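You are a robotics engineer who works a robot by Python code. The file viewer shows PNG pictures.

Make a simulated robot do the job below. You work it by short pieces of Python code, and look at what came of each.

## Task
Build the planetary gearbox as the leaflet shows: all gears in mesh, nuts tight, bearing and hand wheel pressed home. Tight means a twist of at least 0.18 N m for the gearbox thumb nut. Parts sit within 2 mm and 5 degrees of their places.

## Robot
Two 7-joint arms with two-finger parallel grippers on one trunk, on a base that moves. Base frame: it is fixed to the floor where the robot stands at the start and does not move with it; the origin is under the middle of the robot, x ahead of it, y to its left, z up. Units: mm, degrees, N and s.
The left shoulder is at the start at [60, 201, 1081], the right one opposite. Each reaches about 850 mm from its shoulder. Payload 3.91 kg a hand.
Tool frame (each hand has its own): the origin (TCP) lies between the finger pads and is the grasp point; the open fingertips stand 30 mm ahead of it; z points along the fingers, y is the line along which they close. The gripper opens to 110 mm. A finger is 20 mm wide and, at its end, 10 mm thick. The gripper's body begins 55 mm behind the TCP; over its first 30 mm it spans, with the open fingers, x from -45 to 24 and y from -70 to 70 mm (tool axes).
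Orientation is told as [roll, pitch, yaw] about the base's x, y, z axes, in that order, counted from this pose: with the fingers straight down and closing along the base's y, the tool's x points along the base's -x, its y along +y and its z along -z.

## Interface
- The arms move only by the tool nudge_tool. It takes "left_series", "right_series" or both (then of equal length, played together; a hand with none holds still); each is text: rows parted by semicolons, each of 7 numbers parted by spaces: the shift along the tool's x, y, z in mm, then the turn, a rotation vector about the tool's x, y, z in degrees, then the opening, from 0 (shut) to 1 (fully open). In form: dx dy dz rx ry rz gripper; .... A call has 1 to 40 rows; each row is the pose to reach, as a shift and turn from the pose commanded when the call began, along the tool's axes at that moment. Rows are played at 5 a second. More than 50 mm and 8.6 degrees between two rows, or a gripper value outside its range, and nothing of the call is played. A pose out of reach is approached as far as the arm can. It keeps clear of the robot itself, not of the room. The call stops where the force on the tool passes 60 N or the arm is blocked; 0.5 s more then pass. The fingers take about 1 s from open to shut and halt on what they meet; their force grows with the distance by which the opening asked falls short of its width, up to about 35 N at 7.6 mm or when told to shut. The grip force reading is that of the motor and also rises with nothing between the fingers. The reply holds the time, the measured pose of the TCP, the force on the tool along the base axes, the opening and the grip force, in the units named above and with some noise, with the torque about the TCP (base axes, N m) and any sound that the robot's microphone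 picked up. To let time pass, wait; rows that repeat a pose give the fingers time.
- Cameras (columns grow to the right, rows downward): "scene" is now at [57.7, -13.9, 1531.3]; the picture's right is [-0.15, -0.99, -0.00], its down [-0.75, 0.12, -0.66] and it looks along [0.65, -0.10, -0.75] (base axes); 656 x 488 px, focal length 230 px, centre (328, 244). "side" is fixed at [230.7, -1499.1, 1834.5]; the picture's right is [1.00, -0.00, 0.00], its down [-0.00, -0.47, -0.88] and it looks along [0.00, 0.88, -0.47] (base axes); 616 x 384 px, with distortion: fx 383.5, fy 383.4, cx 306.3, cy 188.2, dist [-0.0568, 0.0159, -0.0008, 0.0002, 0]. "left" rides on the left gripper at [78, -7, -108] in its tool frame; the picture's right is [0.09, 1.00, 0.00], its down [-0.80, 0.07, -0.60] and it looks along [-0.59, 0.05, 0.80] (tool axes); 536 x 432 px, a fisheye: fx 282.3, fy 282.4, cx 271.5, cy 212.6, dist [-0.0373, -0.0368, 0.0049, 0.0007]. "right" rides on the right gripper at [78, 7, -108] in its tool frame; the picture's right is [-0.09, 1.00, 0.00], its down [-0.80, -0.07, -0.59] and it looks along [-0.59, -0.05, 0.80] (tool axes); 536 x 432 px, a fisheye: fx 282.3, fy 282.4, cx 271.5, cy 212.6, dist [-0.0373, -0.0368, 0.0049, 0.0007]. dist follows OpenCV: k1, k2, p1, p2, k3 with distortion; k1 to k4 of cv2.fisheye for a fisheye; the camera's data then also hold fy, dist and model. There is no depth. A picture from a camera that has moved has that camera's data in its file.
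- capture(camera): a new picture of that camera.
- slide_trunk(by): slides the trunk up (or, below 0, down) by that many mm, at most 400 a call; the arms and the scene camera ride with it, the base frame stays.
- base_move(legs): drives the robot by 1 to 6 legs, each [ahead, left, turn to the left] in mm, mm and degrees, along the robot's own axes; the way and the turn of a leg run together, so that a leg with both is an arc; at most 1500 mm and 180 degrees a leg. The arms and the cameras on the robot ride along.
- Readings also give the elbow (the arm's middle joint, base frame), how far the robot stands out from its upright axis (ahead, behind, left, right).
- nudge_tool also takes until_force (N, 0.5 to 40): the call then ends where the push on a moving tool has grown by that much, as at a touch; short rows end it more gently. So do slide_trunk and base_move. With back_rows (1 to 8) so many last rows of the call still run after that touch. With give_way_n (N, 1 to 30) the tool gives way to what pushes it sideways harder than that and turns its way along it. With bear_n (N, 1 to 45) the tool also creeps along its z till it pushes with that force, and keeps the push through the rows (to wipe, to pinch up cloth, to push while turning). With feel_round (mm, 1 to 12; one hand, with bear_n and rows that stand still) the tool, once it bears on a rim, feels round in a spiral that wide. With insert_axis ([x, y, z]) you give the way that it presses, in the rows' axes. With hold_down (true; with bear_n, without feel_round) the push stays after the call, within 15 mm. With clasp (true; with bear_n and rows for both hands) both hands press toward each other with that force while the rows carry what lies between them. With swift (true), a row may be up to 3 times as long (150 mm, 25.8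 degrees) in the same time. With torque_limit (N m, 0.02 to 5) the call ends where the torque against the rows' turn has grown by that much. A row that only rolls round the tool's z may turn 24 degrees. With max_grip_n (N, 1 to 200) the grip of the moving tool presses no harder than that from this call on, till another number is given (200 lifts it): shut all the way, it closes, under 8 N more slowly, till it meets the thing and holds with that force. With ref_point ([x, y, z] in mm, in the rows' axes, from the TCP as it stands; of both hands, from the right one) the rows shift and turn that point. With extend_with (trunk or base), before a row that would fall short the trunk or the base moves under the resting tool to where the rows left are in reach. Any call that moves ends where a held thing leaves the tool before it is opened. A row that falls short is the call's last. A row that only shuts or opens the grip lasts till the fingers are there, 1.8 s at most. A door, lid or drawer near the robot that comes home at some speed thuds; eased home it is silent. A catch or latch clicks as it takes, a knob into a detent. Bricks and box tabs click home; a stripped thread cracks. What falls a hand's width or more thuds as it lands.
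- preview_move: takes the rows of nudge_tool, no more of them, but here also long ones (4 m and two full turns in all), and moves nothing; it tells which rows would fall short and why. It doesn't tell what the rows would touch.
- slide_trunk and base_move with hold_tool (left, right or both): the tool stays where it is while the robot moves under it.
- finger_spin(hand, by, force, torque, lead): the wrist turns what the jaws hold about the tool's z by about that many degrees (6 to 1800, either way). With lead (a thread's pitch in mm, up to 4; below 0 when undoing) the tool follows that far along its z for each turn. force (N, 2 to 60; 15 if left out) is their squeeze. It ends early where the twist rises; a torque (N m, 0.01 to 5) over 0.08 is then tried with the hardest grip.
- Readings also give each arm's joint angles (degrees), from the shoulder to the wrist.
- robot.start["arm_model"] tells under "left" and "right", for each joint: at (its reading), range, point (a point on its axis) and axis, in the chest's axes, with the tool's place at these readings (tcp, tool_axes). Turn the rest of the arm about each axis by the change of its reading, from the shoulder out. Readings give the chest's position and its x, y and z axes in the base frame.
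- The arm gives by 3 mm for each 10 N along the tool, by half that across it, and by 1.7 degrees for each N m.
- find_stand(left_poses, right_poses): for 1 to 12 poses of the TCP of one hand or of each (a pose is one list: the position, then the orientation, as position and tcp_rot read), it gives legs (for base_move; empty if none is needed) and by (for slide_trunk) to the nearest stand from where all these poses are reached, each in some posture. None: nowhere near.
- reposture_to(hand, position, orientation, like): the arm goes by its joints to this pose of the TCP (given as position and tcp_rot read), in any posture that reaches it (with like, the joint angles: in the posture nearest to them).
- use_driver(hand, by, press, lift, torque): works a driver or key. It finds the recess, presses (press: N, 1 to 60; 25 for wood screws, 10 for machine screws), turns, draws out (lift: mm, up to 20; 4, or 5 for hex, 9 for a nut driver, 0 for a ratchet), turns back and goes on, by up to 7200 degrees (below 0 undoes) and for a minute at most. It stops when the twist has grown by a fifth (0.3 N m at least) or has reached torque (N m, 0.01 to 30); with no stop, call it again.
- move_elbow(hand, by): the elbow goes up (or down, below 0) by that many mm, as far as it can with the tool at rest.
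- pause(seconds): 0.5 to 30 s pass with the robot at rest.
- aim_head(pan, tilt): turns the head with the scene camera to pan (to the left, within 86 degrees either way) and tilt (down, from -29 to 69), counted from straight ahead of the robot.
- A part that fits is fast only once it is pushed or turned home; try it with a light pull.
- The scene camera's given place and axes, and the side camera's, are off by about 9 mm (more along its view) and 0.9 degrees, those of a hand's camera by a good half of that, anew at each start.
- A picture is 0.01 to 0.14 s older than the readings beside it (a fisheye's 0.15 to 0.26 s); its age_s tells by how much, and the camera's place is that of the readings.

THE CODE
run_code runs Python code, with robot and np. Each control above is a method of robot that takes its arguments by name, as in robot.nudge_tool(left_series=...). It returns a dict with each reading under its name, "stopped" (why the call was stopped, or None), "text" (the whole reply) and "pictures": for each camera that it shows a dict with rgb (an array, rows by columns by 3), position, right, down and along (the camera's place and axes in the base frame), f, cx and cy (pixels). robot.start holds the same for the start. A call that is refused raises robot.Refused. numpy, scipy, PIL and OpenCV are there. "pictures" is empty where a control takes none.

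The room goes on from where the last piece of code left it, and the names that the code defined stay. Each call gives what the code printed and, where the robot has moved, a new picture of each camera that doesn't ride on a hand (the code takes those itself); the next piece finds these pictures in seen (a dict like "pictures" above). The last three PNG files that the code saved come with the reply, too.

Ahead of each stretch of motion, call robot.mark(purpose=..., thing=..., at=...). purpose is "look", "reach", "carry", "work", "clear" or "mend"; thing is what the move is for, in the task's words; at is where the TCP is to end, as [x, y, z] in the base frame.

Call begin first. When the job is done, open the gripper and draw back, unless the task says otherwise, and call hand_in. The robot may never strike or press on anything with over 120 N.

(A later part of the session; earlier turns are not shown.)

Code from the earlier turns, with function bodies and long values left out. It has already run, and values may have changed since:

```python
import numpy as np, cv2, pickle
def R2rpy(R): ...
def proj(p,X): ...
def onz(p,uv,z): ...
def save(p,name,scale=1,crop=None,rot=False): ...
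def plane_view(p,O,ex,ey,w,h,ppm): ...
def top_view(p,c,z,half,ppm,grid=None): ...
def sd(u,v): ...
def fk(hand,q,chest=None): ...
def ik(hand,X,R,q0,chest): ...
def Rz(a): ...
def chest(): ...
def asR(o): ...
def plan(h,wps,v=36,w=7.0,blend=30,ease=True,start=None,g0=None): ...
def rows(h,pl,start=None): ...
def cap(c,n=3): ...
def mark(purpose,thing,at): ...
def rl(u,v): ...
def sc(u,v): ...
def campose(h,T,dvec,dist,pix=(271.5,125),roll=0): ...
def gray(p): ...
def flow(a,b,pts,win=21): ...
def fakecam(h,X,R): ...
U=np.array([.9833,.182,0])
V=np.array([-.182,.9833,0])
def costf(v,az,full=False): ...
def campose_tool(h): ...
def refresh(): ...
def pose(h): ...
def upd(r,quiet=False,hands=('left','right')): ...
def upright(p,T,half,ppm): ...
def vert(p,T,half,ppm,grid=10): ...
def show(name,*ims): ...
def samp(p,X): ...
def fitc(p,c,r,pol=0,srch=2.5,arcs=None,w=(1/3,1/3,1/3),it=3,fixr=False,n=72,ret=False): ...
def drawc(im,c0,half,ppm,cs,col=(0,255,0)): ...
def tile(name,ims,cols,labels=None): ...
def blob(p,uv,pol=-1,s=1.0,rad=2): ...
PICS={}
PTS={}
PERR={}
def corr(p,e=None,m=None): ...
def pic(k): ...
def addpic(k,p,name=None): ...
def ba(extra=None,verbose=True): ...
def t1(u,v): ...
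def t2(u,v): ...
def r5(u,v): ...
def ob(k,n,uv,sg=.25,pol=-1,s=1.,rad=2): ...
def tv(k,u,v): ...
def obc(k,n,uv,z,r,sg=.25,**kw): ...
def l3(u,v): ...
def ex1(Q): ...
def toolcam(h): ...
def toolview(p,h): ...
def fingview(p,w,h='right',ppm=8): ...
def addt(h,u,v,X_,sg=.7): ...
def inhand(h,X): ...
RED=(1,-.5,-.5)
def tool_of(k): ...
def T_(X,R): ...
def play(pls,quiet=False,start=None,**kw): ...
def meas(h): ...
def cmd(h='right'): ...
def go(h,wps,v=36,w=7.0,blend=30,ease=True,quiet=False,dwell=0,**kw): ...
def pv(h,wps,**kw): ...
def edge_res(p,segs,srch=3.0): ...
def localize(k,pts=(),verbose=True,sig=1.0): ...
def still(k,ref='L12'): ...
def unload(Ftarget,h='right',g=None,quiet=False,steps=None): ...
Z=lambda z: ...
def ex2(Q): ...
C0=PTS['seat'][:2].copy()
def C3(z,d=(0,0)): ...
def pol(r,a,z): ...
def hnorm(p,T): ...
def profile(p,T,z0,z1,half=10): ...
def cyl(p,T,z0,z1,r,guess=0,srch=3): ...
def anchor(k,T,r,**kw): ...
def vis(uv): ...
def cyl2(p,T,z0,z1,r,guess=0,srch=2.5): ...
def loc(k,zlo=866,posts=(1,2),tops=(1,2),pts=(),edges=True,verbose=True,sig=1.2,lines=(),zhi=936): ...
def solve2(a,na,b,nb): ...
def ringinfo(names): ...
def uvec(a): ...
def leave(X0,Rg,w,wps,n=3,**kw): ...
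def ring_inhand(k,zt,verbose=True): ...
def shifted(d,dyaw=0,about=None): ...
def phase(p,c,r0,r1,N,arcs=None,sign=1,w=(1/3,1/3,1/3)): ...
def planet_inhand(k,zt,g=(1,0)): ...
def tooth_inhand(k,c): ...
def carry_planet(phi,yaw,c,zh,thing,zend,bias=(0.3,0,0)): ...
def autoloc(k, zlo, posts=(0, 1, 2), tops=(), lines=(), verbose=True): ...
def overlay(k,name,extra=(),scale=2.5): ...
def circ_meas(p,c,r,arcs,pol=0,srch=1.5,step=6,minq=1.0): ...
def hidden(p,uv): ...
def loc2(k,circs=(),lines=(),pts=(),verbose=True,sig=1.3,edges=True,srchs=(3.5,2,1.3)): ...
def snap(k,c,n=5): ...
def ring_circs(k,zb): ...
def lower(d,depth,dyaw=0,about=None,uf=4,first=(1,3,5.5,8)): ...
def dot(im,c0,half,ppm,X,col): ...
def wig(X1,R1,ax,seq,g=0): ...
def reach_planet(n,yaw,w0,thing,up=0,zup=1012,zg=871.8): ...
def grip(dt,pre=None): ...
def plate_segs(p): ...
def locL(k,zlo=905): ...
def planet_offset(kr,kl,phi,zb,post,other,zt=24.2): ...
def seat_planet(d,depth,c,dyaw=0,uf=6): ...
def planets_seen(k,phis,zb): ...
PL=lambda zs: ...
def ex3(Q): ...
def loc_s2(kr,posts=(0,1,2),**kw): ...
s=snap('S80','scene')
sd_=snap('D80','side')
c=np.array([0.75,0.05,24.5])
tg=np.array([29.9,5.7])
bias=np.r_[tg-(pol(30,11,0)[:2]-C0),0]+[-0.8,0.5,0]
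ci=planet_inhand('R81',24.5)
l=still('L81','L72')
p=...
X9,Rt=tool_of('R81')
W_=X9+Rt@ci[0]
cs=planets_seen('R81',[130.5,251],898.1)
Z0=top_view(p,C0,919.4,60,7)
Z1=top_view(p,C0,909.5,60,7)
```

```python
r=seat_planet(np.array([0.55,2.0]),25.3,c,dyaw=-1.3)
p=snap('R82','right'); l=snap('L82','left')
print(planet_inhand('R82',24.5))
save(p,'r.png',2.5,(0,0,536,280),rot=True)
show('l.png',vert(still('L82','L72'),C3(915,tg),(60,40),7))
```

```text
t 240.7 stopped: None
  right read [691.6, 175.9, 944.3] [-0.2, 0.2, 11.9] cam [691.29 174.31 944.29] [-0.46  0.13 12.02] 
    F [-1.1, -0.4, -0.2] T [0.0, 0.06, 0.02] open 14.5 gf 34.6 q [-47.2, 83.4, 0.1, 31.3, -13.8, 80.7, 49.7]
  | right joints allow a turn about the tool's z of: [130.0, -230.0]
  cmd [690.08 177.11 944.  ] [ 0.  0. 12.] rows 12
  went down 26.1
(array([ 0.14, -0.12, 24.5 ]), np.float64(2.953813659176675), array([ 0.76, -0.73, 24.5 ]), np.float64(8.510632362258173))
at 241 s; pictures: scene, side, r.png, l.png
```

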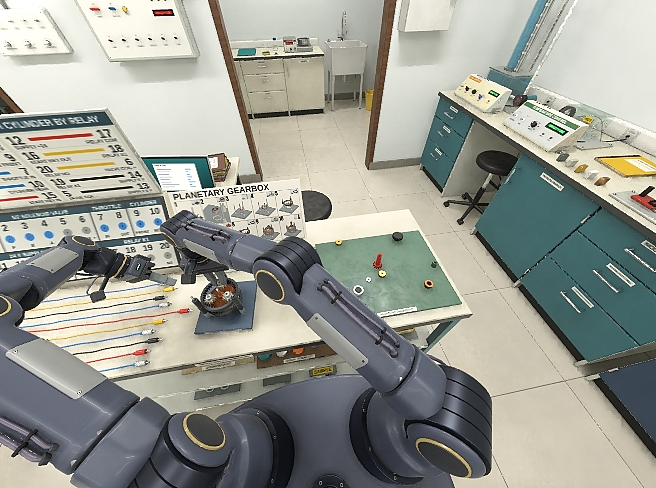

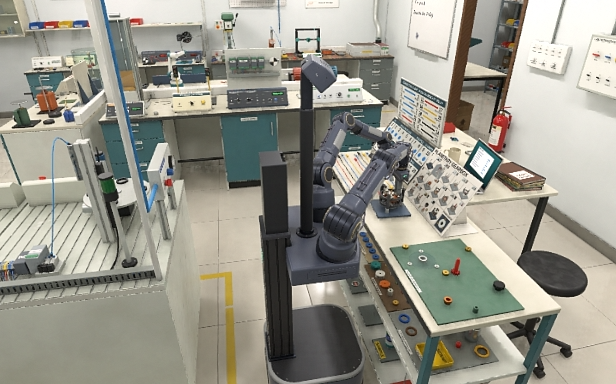

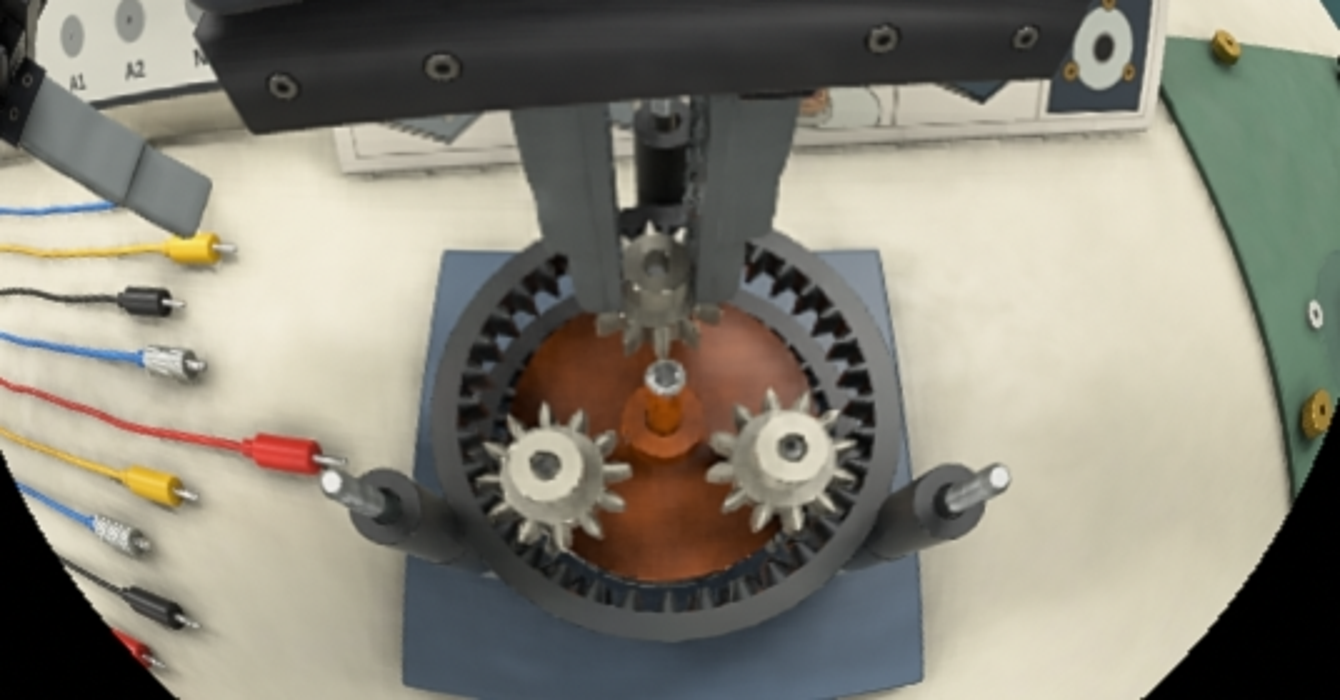

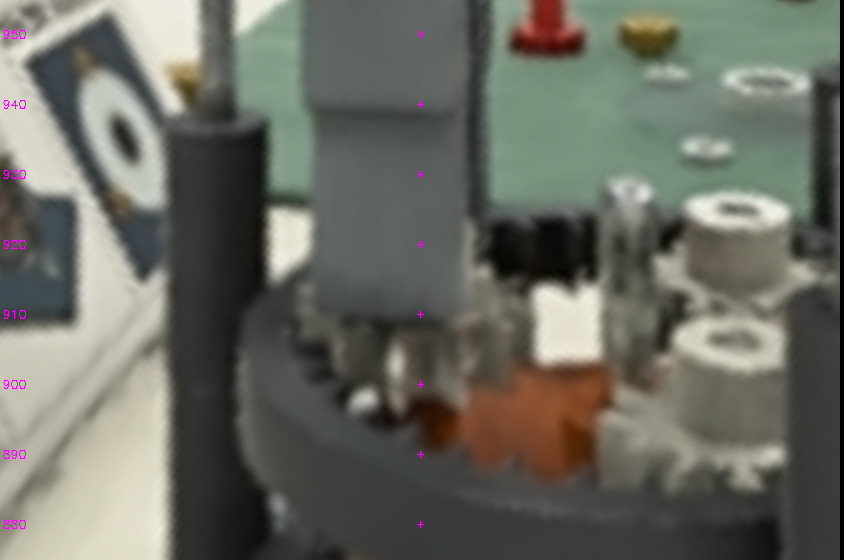

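```python
p=loc2('R82',circs=ring_circs('R82',898.1),pts=[(PTS['pt%d'%i],blob(PICS['R82'],proj(pic('R82'),PTS['pt%d'%i])[0],1,1.5,4),.5) for i in (1,2)])
cs=planets_seen('R82',[130.5,251],898.1); X9,Rt=tool_of('R82'); print('held',X9+Rt@c-C3(0),R2rpy(Rt))
print('shaft',fitc(p,C3(929.5,(1,1)),3.7,0,1.5)[0]-C3(0),'hub',fitc(p,C3(899.3,(1,1)),10,0,1.5)[0]-C3(0))
ims=[];lab=[]
T=np.r_[PTS['redT'][:2],838.7]
for k in [k for k in PICS if PICS[k]['name']=='right']:
    q=pic(k); uv=proj(q,T); D=np.linalg.norm(q['position']-T)
    if uv[0,1]>8 and uv[0,1]<222 and np.hypot(uv[0,0]-271.5,uv[0,1]-212.6)<255 and D<330:
        ims.append(top_view(q,T[:2],838.7,26,5)); lab.append('%s %d'%(k,D))
print(lab); tile('t.png',ims,5,lab)
```

```text
R82 err [ 0.02  0.34  1.68  0.06 -0.02  0.05] edges [(11, 0.05, 0.18), (22, -0.01, 0.08), (21, -0.1, 0.17), (8, -0.14, 0.73)] lines [] pts [[-0.3, -2.2], [-1.8, 0.0]]
130.5 [-18.38  22.93] 8.01 r 29.39 az 128.71 teeth (15.25, array([15.4, 16.4, 15.5, 13.8]), array([26. , 18.6, 25.6, 22.9]))
251 [ -8.55 -27.82] 7.82 r 29.11 az 252.91 teeth (14.9, array([14.7, 15.7, 14.3, 14.6]), array([14. , 29.4, 25.7, 20.3]))
held [ 30.91   5.74 921.51] [-0.41  0.09 12.07]
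shaft [  1.18   0.1  929.5 ] hub [  0.77   0.35 899.3 ]
['R30 300', 'R54 202', 'R55 191', 'R58 199', 'R59 195']
at 241 s; pictures: t.png
```

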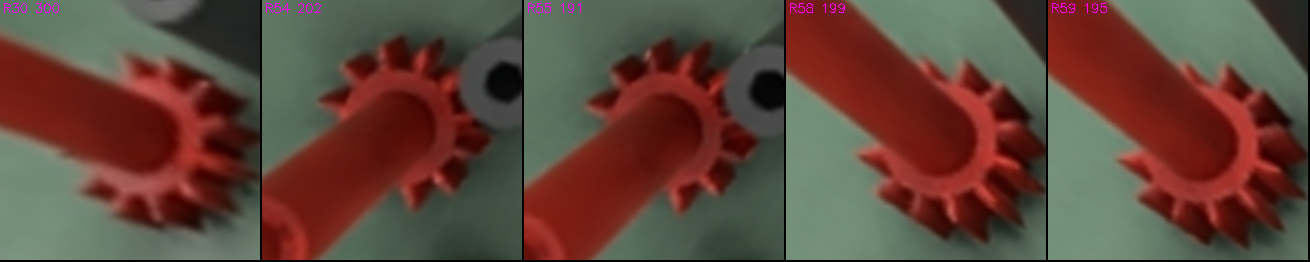

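```python
ims=[]
for k,arcs in [('R55',[(-30,0),(0,30),(30,60),(60,90),(180,210),(210,240),(240,270)]),('R58',[(90,120),(120,150),(150,180),(180,210),(210,240),(240,270),(270,300),(300,330)]),('R59',[(90,120),(120,150),(150,180),(180,210),(210,240),(240,270),(270,300),(300,330)])]:
    q=pic(k); cc,r_,e=fitc(q,T,7.9,1,2,arcs=[(arcs[0][0],arcs[-1][1])] if k!='R55' else [(-140,60)],w=(1/3,1/3,1/3),fixr=True); print(k,cc,r_,e)
    print(phase(q,cc,13,16,12,arcs,w=(1,0,0)))
    im=top_view(q,cc[:2],838.7,24,11).copy()
    for a in np.arange(0,360,30):
        u=24*11-18*11*np.sin(np.radians(a+10)); v=24*11-18*11*np.cos(np.radians(a+10)); cv2.circle(im,(int(u),int(v)),2,(0,255,255),-1)
    ims.append(im)
show('t.png',*ims)
```

```text
R55 [ 825.75 -335.02  838.7 ] 7.9 0.11209190688641879
(12.08, array([12.4, 10.5, 12.2, 12.2, 12.5, 12.7, 10. ]), array([17.9,  9.1, 10.7,  9.9, 14.4, 16.7,  5.5]))
R58 [ 826.89 -334.98  838.7 ] 7.9 0.2517126113503805
(27.92, array([23.6, 27.7, 28.4, 18.1, 12.3,  2.1, 28.3, 28. ]), array([ 4.1,  4.8, 12.1,  7.3,  6.3,  8.4, 14.6,  7.4]))
R59 [ 824.97 -335.87  838.7 ] 7.9 0.25478473214969066
(16.33, array([16.7, 16.8, 20. , 15.5, 13.3,  6. , 29.8, 29.1]), array([ 7.4,  6.4,  7.5, 14.1, 13.3,  8.9, 16. , 13.8]))
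at 241 s; pictures: t.png
```

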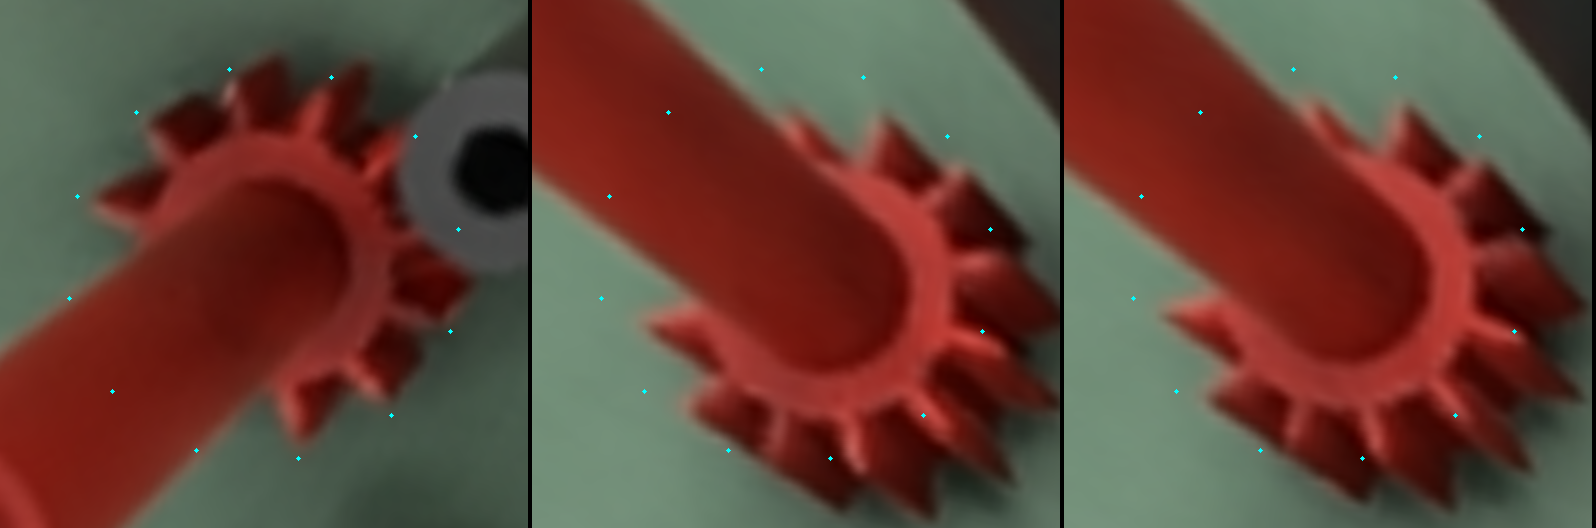

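```python
X0,Rg=cmd(); Rk=asR(12); Xk=np.r_[826.2,-333.4,0]-Rk[:,0]*0.8
d=np.r_[X0[:2]-Xk[:2],0]; d/=np.linalg.norm(d)
pl=leave(X0,Rg,22,[(np.r_[X0[:2],1012],Rg,22),(Xk+d*40+[0,0,990],Rk,34),(Xk+[0,0,950],Rk,None),(Xk+[0,0,890],Rk,None)],v=42,blend=30)
pl+=[pl[-1]]*3
mark('reach','red sun gear',Xk+[0,0,890])
r=play({'right':pl})
p=snap('R83','right'); l=snap('L83','left')
save(p,'r.png',2.5,(0,0,536,280),rot=True)
q=toolview(PICS['R83'],'right'); zt=meas('right')[0][2]
print(zt,fitc(q,[0.8,0,zt-897.7],4.7,-1,2.5,w=RED),fitc(q,[0.8,0,zt-885.9],7.9,-1,2.5,w=RED,arcs=[(100,260)]))
show('l.png',vert(still('L83','L72'),C3(915),(65,40),8))
```

```text
t 246.3 stopped: None
  right read [827.2, -335.7, 891.5] [-0.1, 0.2, 11.9] cam [ 826.47 -337.03  890.6 ] [-0.37  0.18 11.96] 
    F [0.1, 1.0, 0.5] T [0.02, 0.0, -0.01] open 33.3 gf 0.1 q [2.1, 43.6, -7.8, 88.2, -19.9, 47.5, 4.4]
  | left_mean force: [-0.19, 0.05, 0.08]
  | right_mean force: [0.32, 0.01, -0.14]
  | right joints allow a turn about the tool's z of: [220.0, -200.0]
  cmd [ 826.98 -333.23  890.  ] [ 0.  0. 12.] rows 24
891.0524342163449 (array([ 1.63,  2.04, -6.65]), np.float64(5.016937410182171), np.float64(0.20029466900267945)) (array([0.7 , 2.15, 5.15]), np.float64(7.6815591361449), np.float64(0.22884710589103197))
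at 246 s; pictures: scene, side, r.png, l.png
```

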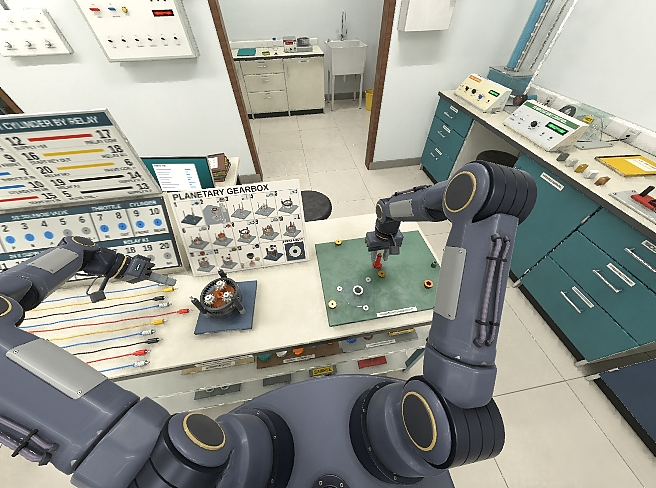

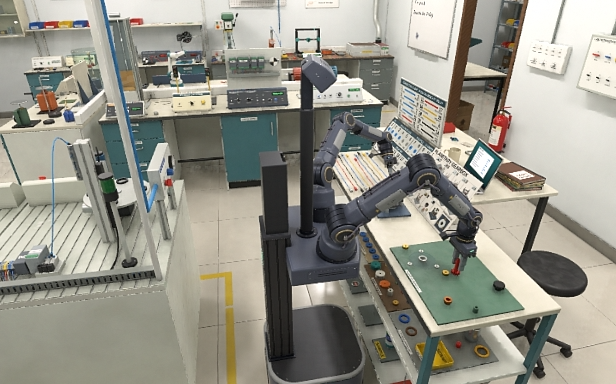

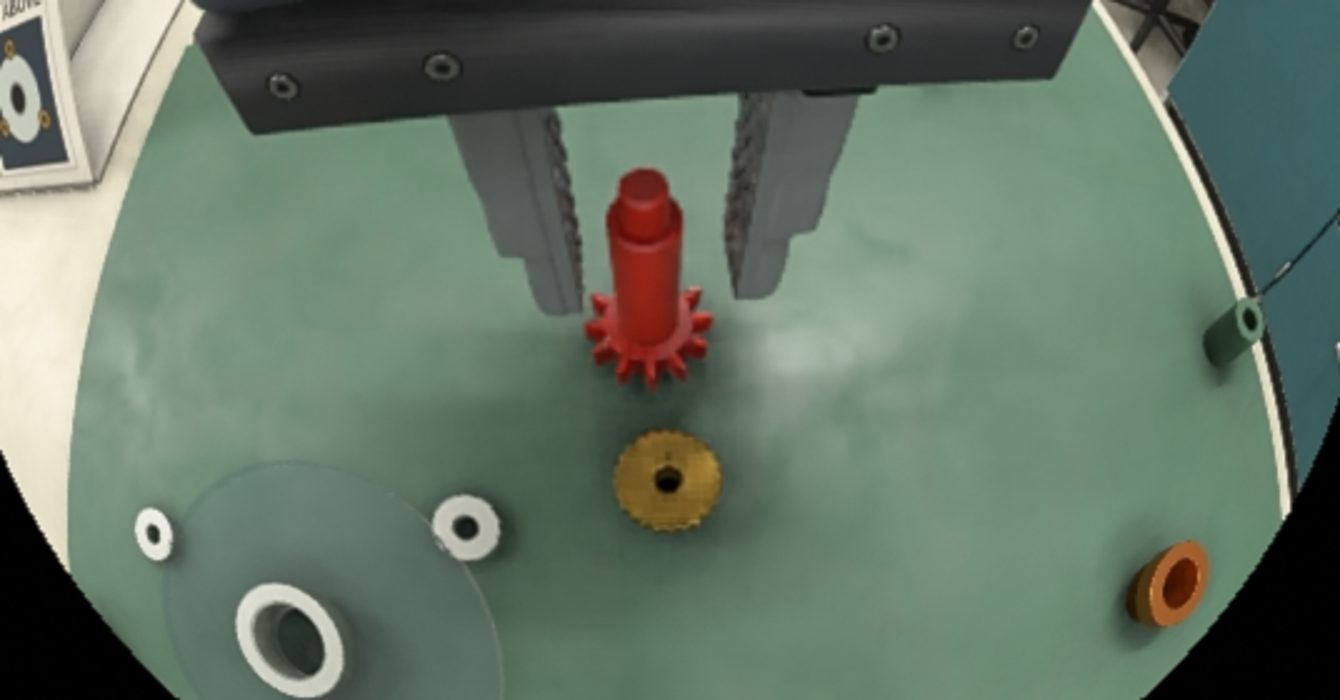

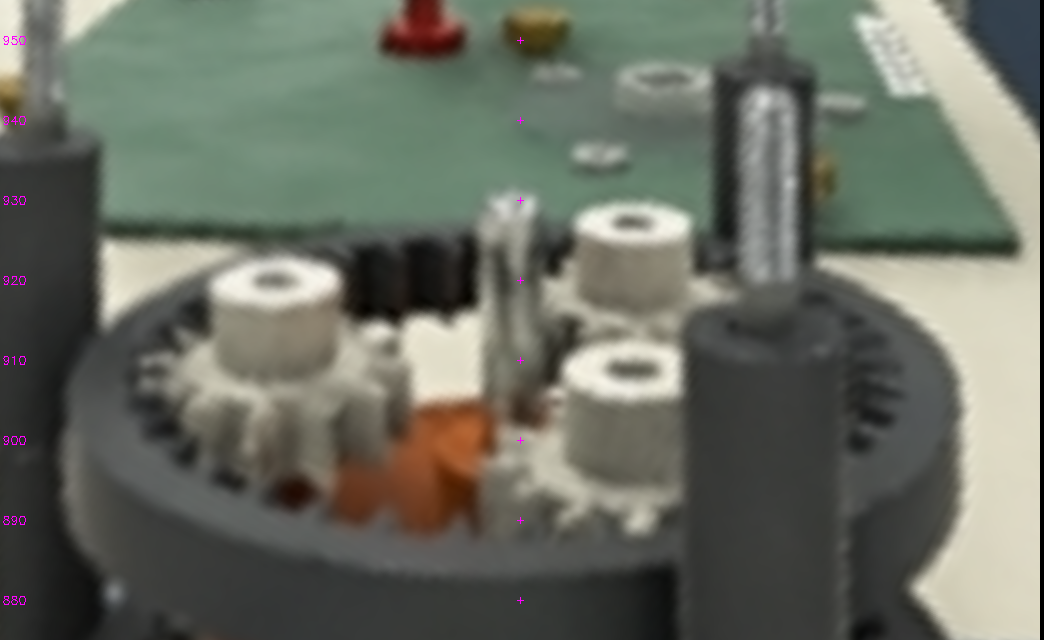

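```python
r=grip([0,2.1,0])
p=snap('R84','right')
save(p,'r.png',2.5,(0,0,536,280),rot=True)
q=toolview(PICS['R84'],'right'); zt=meas('right')[0][2]
def sun_inhand(k,zt):
    q=toolview(PICS[k],'right')
    a=fitc(q,[1,0,zt-897.7],4.9,-1,2,w=RED); b=fitc(q,[0.8,0,zt-838.7],7.9,1,1.5,arcs=[(-70,70)],fixr=True)
    return a,b,phase(q,b[0],13,16,12,[(-75,-45),(-45,-15),(-15,15),(15,45),(45,75)],w=(1,0,0))
print(zt,sun_inhand('R84',zt)); print(sun_inhand('R83',891.05))
ims=[]
for k,z_,y_ in (('R83',891.05,2.1),('R84',zt,0)):
    q=toolview(PICS[k],'right'); im=plane_view(q,np.array([1-24,y_+24,z_-838.7]),np.array([0,-1.,0]),np.array([1.,0,0]),48,48,12).copy()
    for a in np.arange(0,360,30):
        for rr in (12,17): cv2.circle(im,(int(288+rr*12*np.sin(np.radians(a))),int(288+rr*12*np.cos(np.radians(a)))),2,(0,255,255),-1)
    ims.append(im)
show('t.png',*ims)
```

```text
t 247.4 stopped: None
  right read [827.2, -333.8, 891.9] [-0.1, 0.2, 11.9] cam [ 826.12 -334.18  889.88] [-0.31  0.19 11.99] 
    F [-0.1, -0.2, -1.0] T [0.01, -0.06, 0.0] open 14.9 gf 34.7 q [1.7, 43.8, -7.8, 88.2, -20.0, 47.5, 4.7]
  | left_mean force: [-0.1, 0.42, -0.24]
  | right_mean force: [0.27, -0.5, 0.5]
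  | right joints allow a turn about the tool's z of: [220.0, -200.0]
  cmd [ 826.55 -331.18  890.  ] [ 0.  0. 12.] rows 3
890.8892417198767 ((array([ 2.26,  0.25, -6.81]), np.float64(5.276737852519352), np.float64(0.1970679927629632)), (array([ 2.28, -0.23, 52.19]), 7.9, np.float64(0.11444347620068333)), (0.29, array([ 0.1,  1.4,  1.3, 29.6, 29.3]), array([15.1,  9.3, 21.5, 16.7, 16.3])))
((array([ 1.63,  2.05, -6.65]), np.float64(4.997152679833086), np.float64(0.15857234336086634)), (array([ 1.95,  2.46, 52.35]), 7.9, np.float64(0.10123291373698391)), (0.81, array([ 0.6,  2.6,  1.2, 29.7,  0.5]), array([15.1, 11.2, 20.3, 18.1, 13. ])))
at 247 s; pictures: scene, side, r.png, t.png
```

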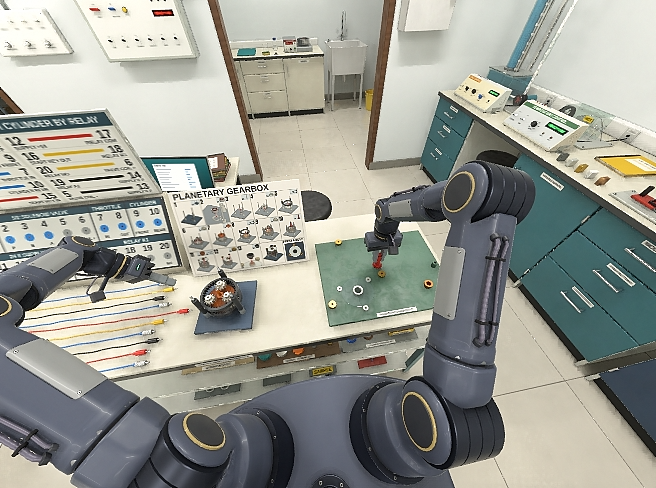

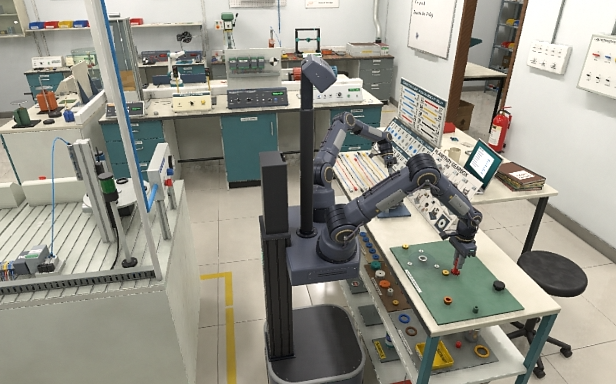

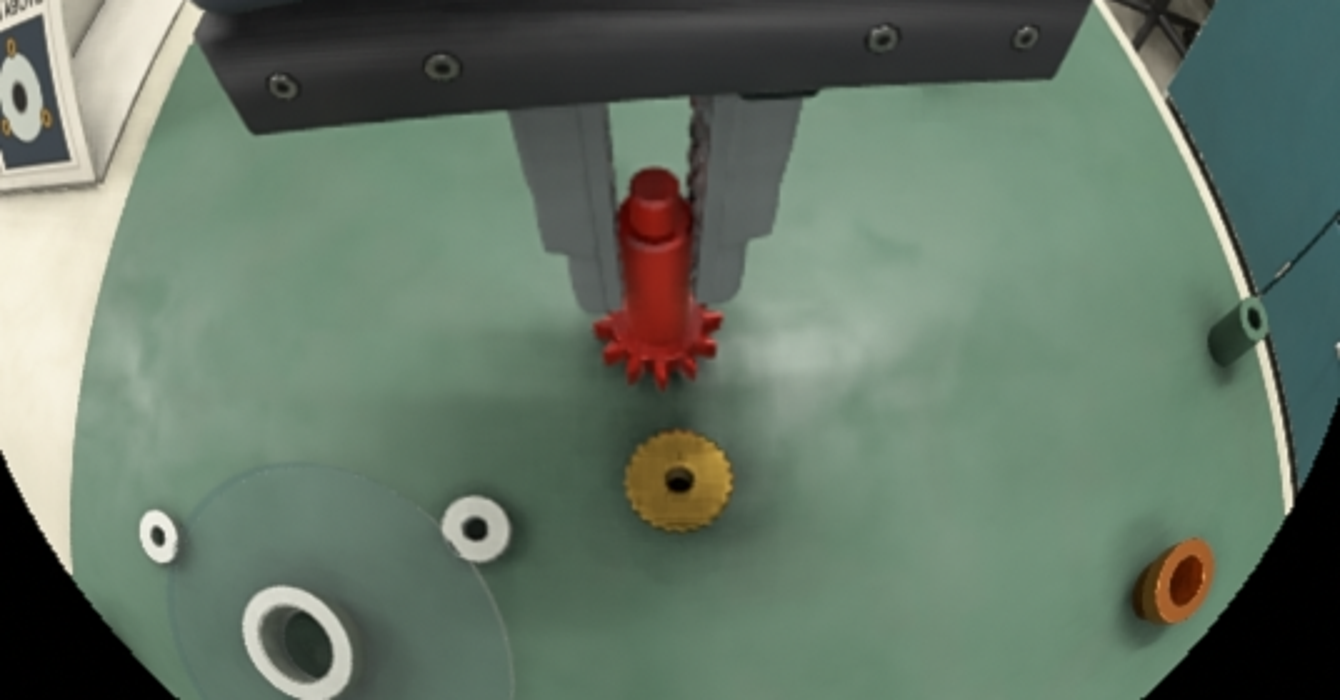

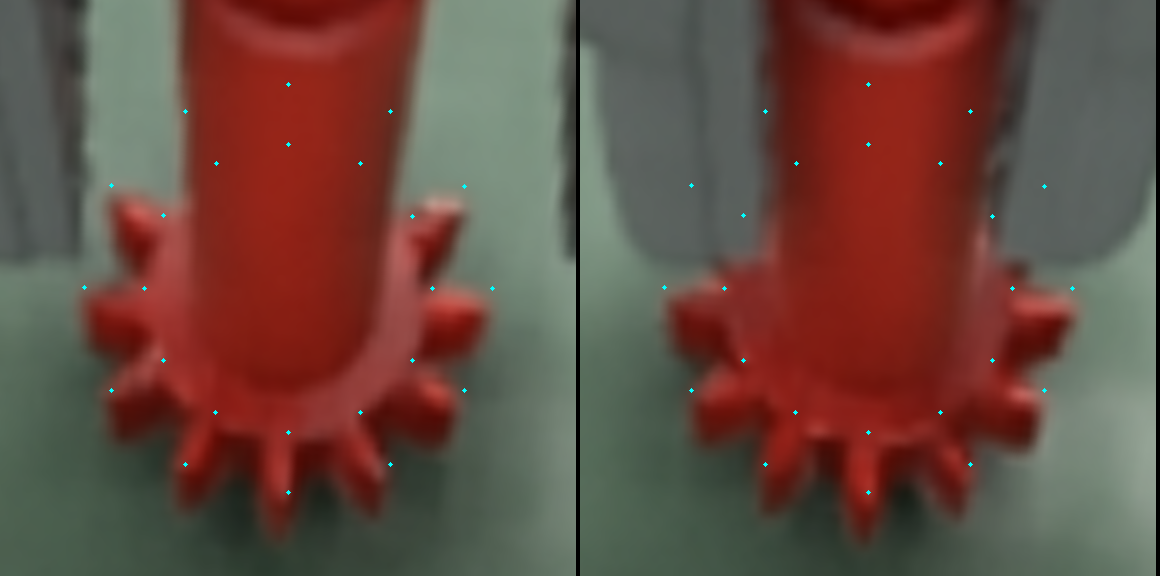

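```python
c=np.array([2.2,0,64.2])
X1,Rg=cmd(); Rk=asR(22.4); Xk=C3(0,(1.1,0.2))-Rk@[c[0],c[1],0]+[-0.8,1.2,0]
d=np.r_[X1[:2]-Xk[:2],0]; d/=np.linalg.norm(d)
mark('carry','red sun gear',Xk+[0,0,963.5])
pl=[(X1+[0,0,dz],Rg,0) for dz in(10,35)]
pl+=plan('right',[(X1-d*20+[0,0,100],Rg,None),(Xk+d*120+[0,0,1036],Rk,None),(Xk+[0,0,1034],Rk,None),(Xk+[0,0,1000],Rk,None)],v=42,blend=25,start=(X1+[0,0,35],Rg))
pl+=[pl[-1]]*3
r=play({'right':pl})
p=snap('R85','right'); l=snap('L85','left')
def loc_tops(k,idx=(0,1,2),zb=898.1,rad=4):
    loc2(k,circs=ring_circs(k,zb),verbose=False)
    return loc2(k,circs=ring_circs(k,zb),pts=[(PTS['pt%d'%i],blob(PICS[k],proj(pic(k),PTS['pt%d'%i])[0],1,1.5,rad),.5) for i in idx])
p=loc_tops('R85',(1,2))
X9,Rt=tool_of('R85'); print(X9,R2rpy(Rt),'sun bottom',X9+Rt@c-C3(0)); print(sun_inhand('R85',890.9))
overlay('R85','r.png',extra=[(C3(910.1),54.45),(C3(929.5,(1.1,0.2)),3.8)])
l=still('L85','L72')
show('l.png',vert(l,C3(935),(45,40),8),vert(p,C3(915),(30,40),8))
```

```text
t 251.7 stopped: None
  right read [661.6, 170.9, 1000.8] [0.2, -0.1, 22.6] cam [ 661.87  170.18 1001.17] [-0.06 -0.26 22.66] 
    F [0.5, 0.0, 0.7] T [0.02, -0.02, 0.05] open 14.9 gf 34.5 q [-49.7, 75.1, 2.3, 38.6, -15.0, 82.0, 42.6]
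  | left_mean force: [-0.07, 0.01, -0.15]
  | right_mean force: [-0.12, 0.23, -0.46]
  | right joints allow a turn about the tool's z of: [140.0, -220.0]
  cmd [ 662.02  171.04 1000.  ] [ 0.   0.  22.4] rows 21
R85 err [ 2.29  0.79 -0.9  -0.22  0.01 -0.11] edges [(24, -0.0, 0.2), (14, -0.24, 0.29), (21, 0.08, 0.14), (14, 0.55, 0.73), (13, 0.15, 0.27)] lines [] pts [[0.1, -1.8], [-1.5, -2.2]]
[ 664.19  170.38 1000.16] [-0.26 -0.17 22.55] sun bottom [  2.76   0.54 935.95]
((array([ 2.01, -0.18, -6.8 ]), np.float64(4.906899242214185), np.float64(0.20853811788355264)), (array([ 2.25, -0.07, 52.2 ]), 7.9, np.float64(0.08981765766690185)), (29.32, array([28.5, 27.2, 29.2,  1.6,  2.7]), array([13.1, 10.9,  8.7,  4.7,  8. ])))
at 252 s; pictures: scene, side, r.png, l.png
```

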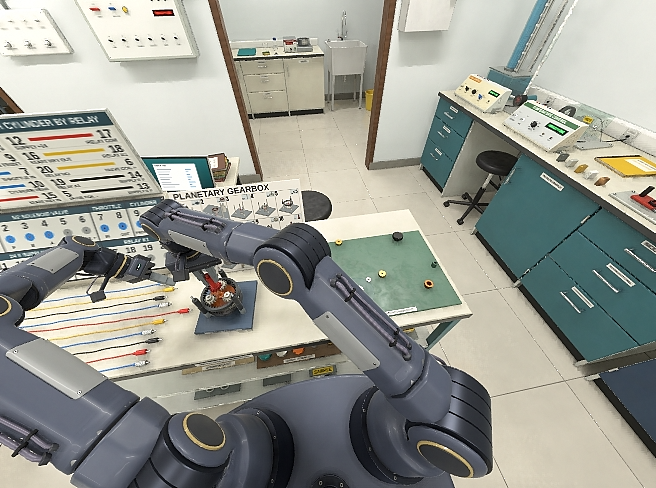

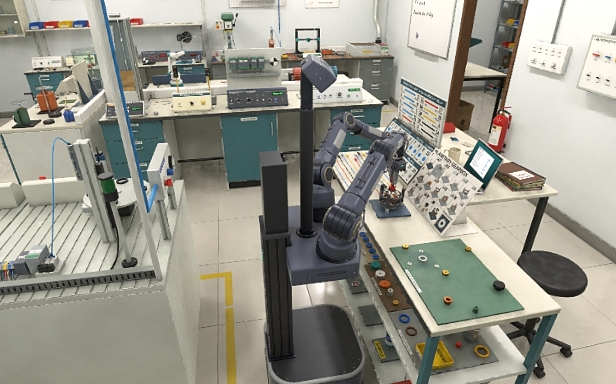

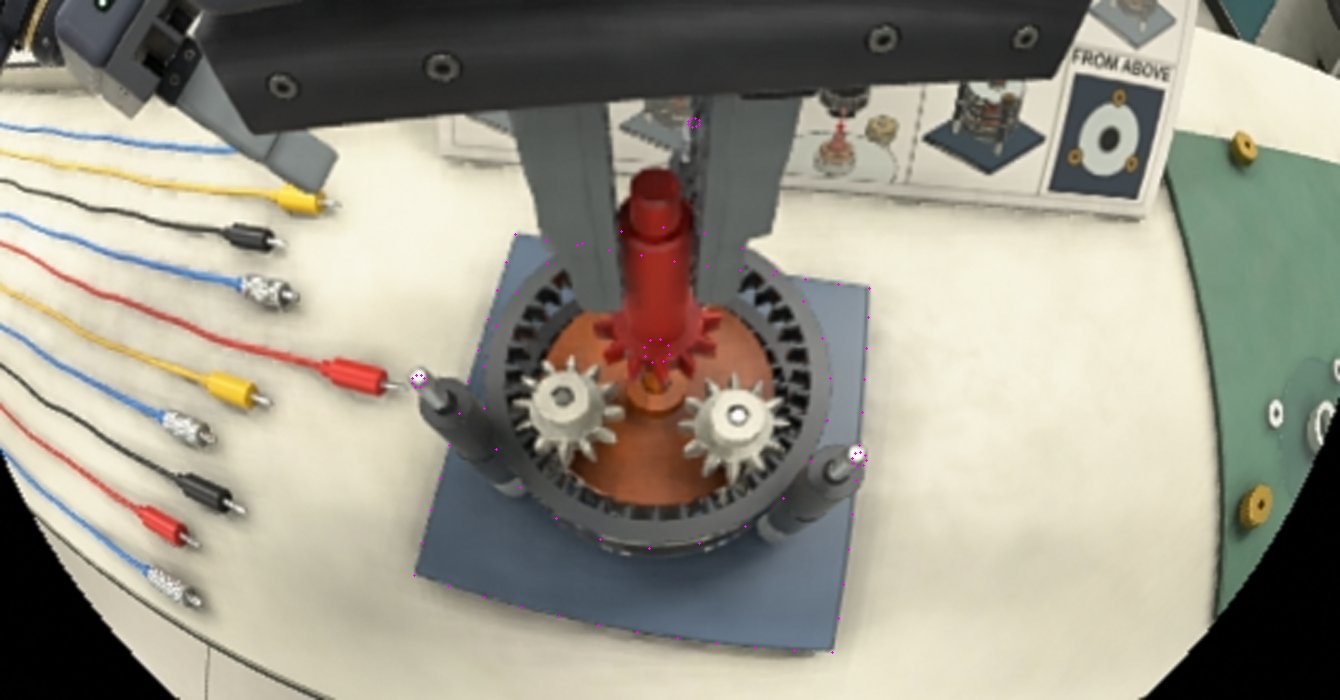

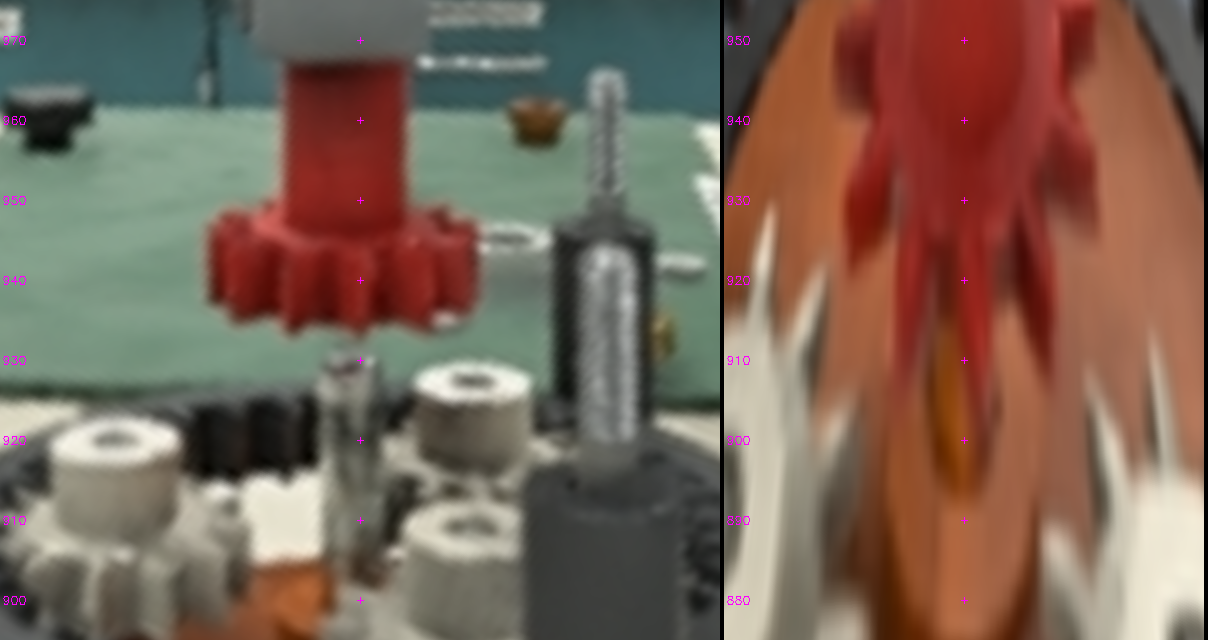

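```python
PERR.pop('R85'); p=loc2('R85',circs=ring_circs('R85',898.1),lines=[(PTS['pt%d'%i],z,z+10,2.9) for i in (1,2) for z in (944,)])
X9,Rt=tool_of('R85'); print(X9,R2rpy(Rt),'sun bottom',X9+Rt@c-C3(0))
cs=planets_seen('R85',[130,252],898.1)
print('hub',fitc(p,C3(899.3,(1,0)),10,0,1.5,arcs=[(120,290)])[0]-C3(0))
l=still('L85','L72')
print('L red',cyl2(l,C3(955,(2,0)),950,962,7.9)[:3],'steel',cyl2(l,C3(920,(2,0)),920,927,3.8)[:3],'post1',cyl2(l,PTS['pt1'],942,954,2.9)[:2],'post0',cyl2(l,PTS['pt0'],942,954,2.9)[:2])
print('R red',cyl2(p,C3(955,(2,0)),948,952,7.9)[:3],'steel',cyl2(p,C3(920,(2,0)),900,906,3.8)[:3])
```

```text
R85 err [ 1.58  1.43 -1.33 -0.33 -0.08 -0.1 ] edges [(24, -0.21, 0.29), (15, -0.01, 0.35), (21, 0.06, 0.18), (14, 0.24, 0.28), (13, 0.72, 0.72)] lines [-2.13  1.19] pts []
[663.66 170.81 999.79] [-0.39 -0.21 22.56] sun bottom [  2.32   0.86 935.59]
130 [-18.31  23.6 ] 7.98 r 29.87 az 127.81 teeth (14.77, array([13.3, 15. , 14.8, 16.9]), array([31.1, 21.8, 25.3, 18. ]))
252 [ -8.36 -26.71] 7.82 r 27.99 az 252.62 teeth (15.02, array([11.8, 14.8, 15.2, 16.9]), array([14.1, 20.3, 23.7, 22.1]))
hub [  1.4    1.02 899.3 ]
L red (np.float64(0.10000000000000231), np.float64(7.6000000000000005), array([-0.97, -0.25,  0.  ])) steel (np.float64(-0.27999999999999803), np.float64(3.5), array([-0.97, -0.25,  0.  ])) post1 (np.float64(0.10000000000000231), np.float64(2.6999999999999997)) post0 (np.float64(2.220446049250313e-15), np.float64(2.6))
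R red (np.float64(-1.1999999999999988), np.float64(7.8), array([ 0.29, -0.96,  0.  ])) steel (np.float64(-1.7599999999999993), np.float64(4.049999999999998), array([ 0.29, -0.96,  0.  ]))
at 252 s; pictures: none, as the robot has not moved
```

```python
X1,R1=shifted(np.array([-0.6,0.4])); ax=X1+R1@[c[0],c[1],0]; z0=meas('right')[0][2]
seq=[(1,0),(3,0),(5.5,0),(8,0),(11,0),(15,0),(19,0),(23,0),(25.5,0),(27,1.2),(28.5,-1.2),(31,0),(34,0),(36,0),(37.2,0),(37.2,0)]
pl=wig(X1,R1,ax,seq)
pl=[(X+np.array([-0.4,-0.3,0])*min(1,max(0,(i-4)/3)),R_,g) for i,(X,R_,g) in enumerate(pl)]
r=play({'right':pl},until_force=6); print('went down',z0-meas('right')[0][2])
p=snap('R86','right'); l=snap('L86','left')
save(p,'r.png',2.5,(0,0,536,280),rot=True); print(sun_inhand('R86',890.9))
show('l.png',vert(still('L86','L72'),C3(925),(65,50),7))
```

```text
t 255.1 stopped: None
  right read [661.7, 170.7, 962.7] [0.0, 0.0, 22.1] cam [662.2  170.25 963.25] [-0.2  -0.01 22.28] 
    F [0.0, 0.1, 0.1] T [-0.03, -0.02, 0.03] open 14.9 gf 35.6 q [-49.0, 77.1, 1.9, 41.5, -15.1, 77.3, 43.3]
  | right joints allow a turn about the tool's z of: [140.0, -230.0]
  cmd [661.02 171.14 962.8 ] [ 0.   0.  22.4] rows 16
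went down 38.010038950000876
((array([ 2.41, -0.06, -6.8 ]), np.float64(5.306037620860955), np.float64(0.19822033938221906)), (array([ 2.15, -0.13, 52.2 ]), 7.9, np.float64(0.13161592377555464)), (29.42, array([28.5,  1.7,  0.8, 29.5, 21.1]), array([17.3,  4.2, 18.6, 15.9,  4.3])))
at 255 s; pictures: scene, side, r.png, l.png
```

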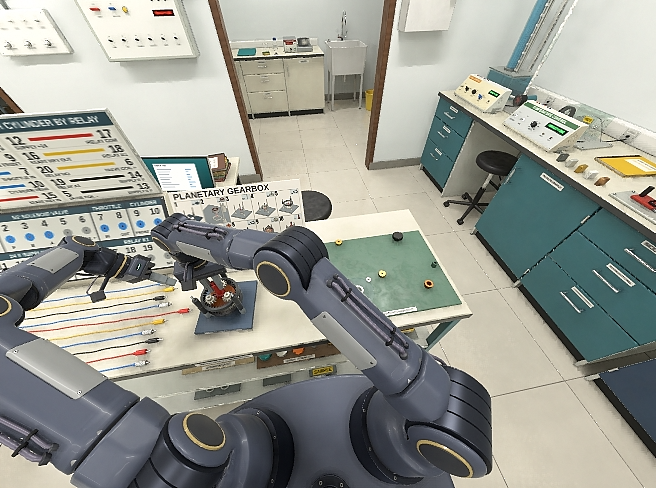

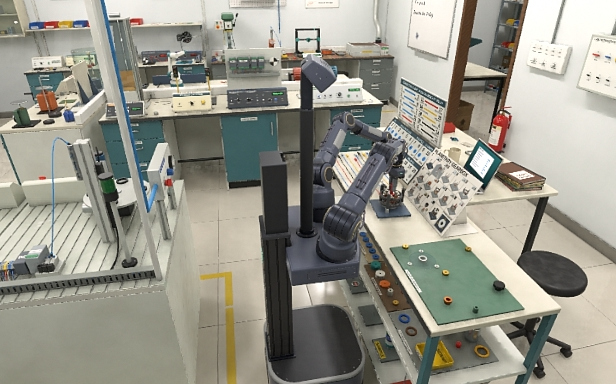

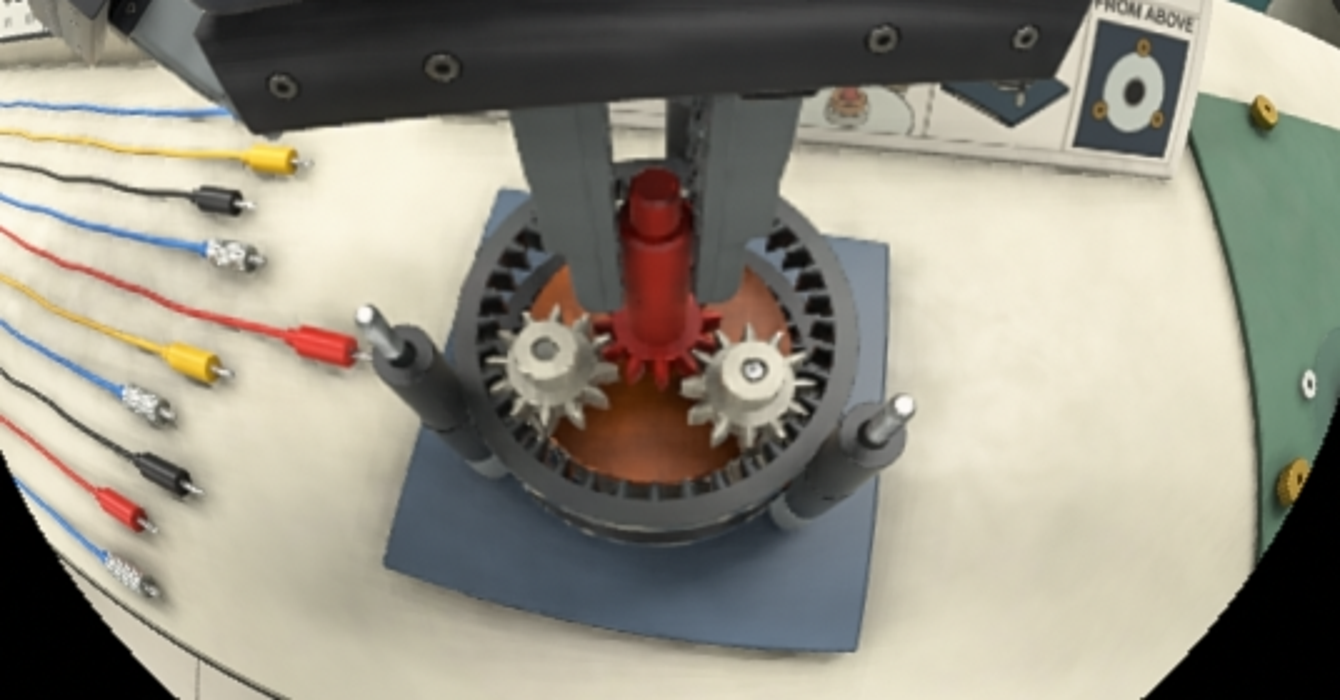

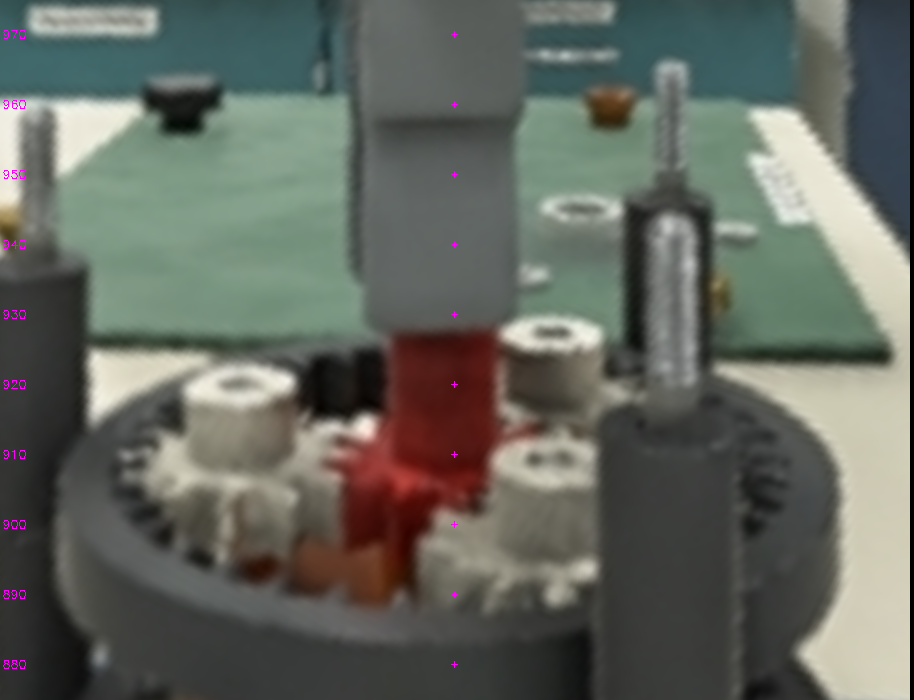

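```python
ims=[]
for k in ('R76','R77'):
    im=PICS[k]['rgb'][:280][::-1,::-1]
    crop=im[40:165,20:145] if k=='R76' else im[40:165,5:130]
    crop=cv2.resize(np.ascontiguousarray(crop),None,fx=6,fy=6,interpolation=cv2.INTER_CUBIC)
    M=cv2.getRotationMatrix2D((375,375),-45,1); ims.append(cv2.warpAffine(crop,M,(750,750)))
show('t.png',*ims)
q=pic('R84'); show('u.png',top_view(q,PTS['lid'][:2],831.3,80,6))
print({k:PTS[k] for k in('lid','earA','earB','earC','bush','nut1','nut2','nut3','knob')})
```

```text
{'lid': array([ 715.55, -255.34,  840.95]), 'earA': array([ 725.51, -194.54,  831.35]), 'earB': array([ 762.84, -295.  ,  831.25]), 'earC': array([ 657.31, -277.07,  831.27]), 'bush': array([ 741.88, -495.24,  843.35]), 'nut1': array([ 663.46, -170.61,  841.46]), 'nut2': array([ 782.1 , -343.64,  841.44]), 'nut3': array([ 929.18, -192.2 ,  841.45]), 'knob': array([ 958.75, -427.58,  848.3 ])}
at 255 s; pictures: t.png, u.png
```

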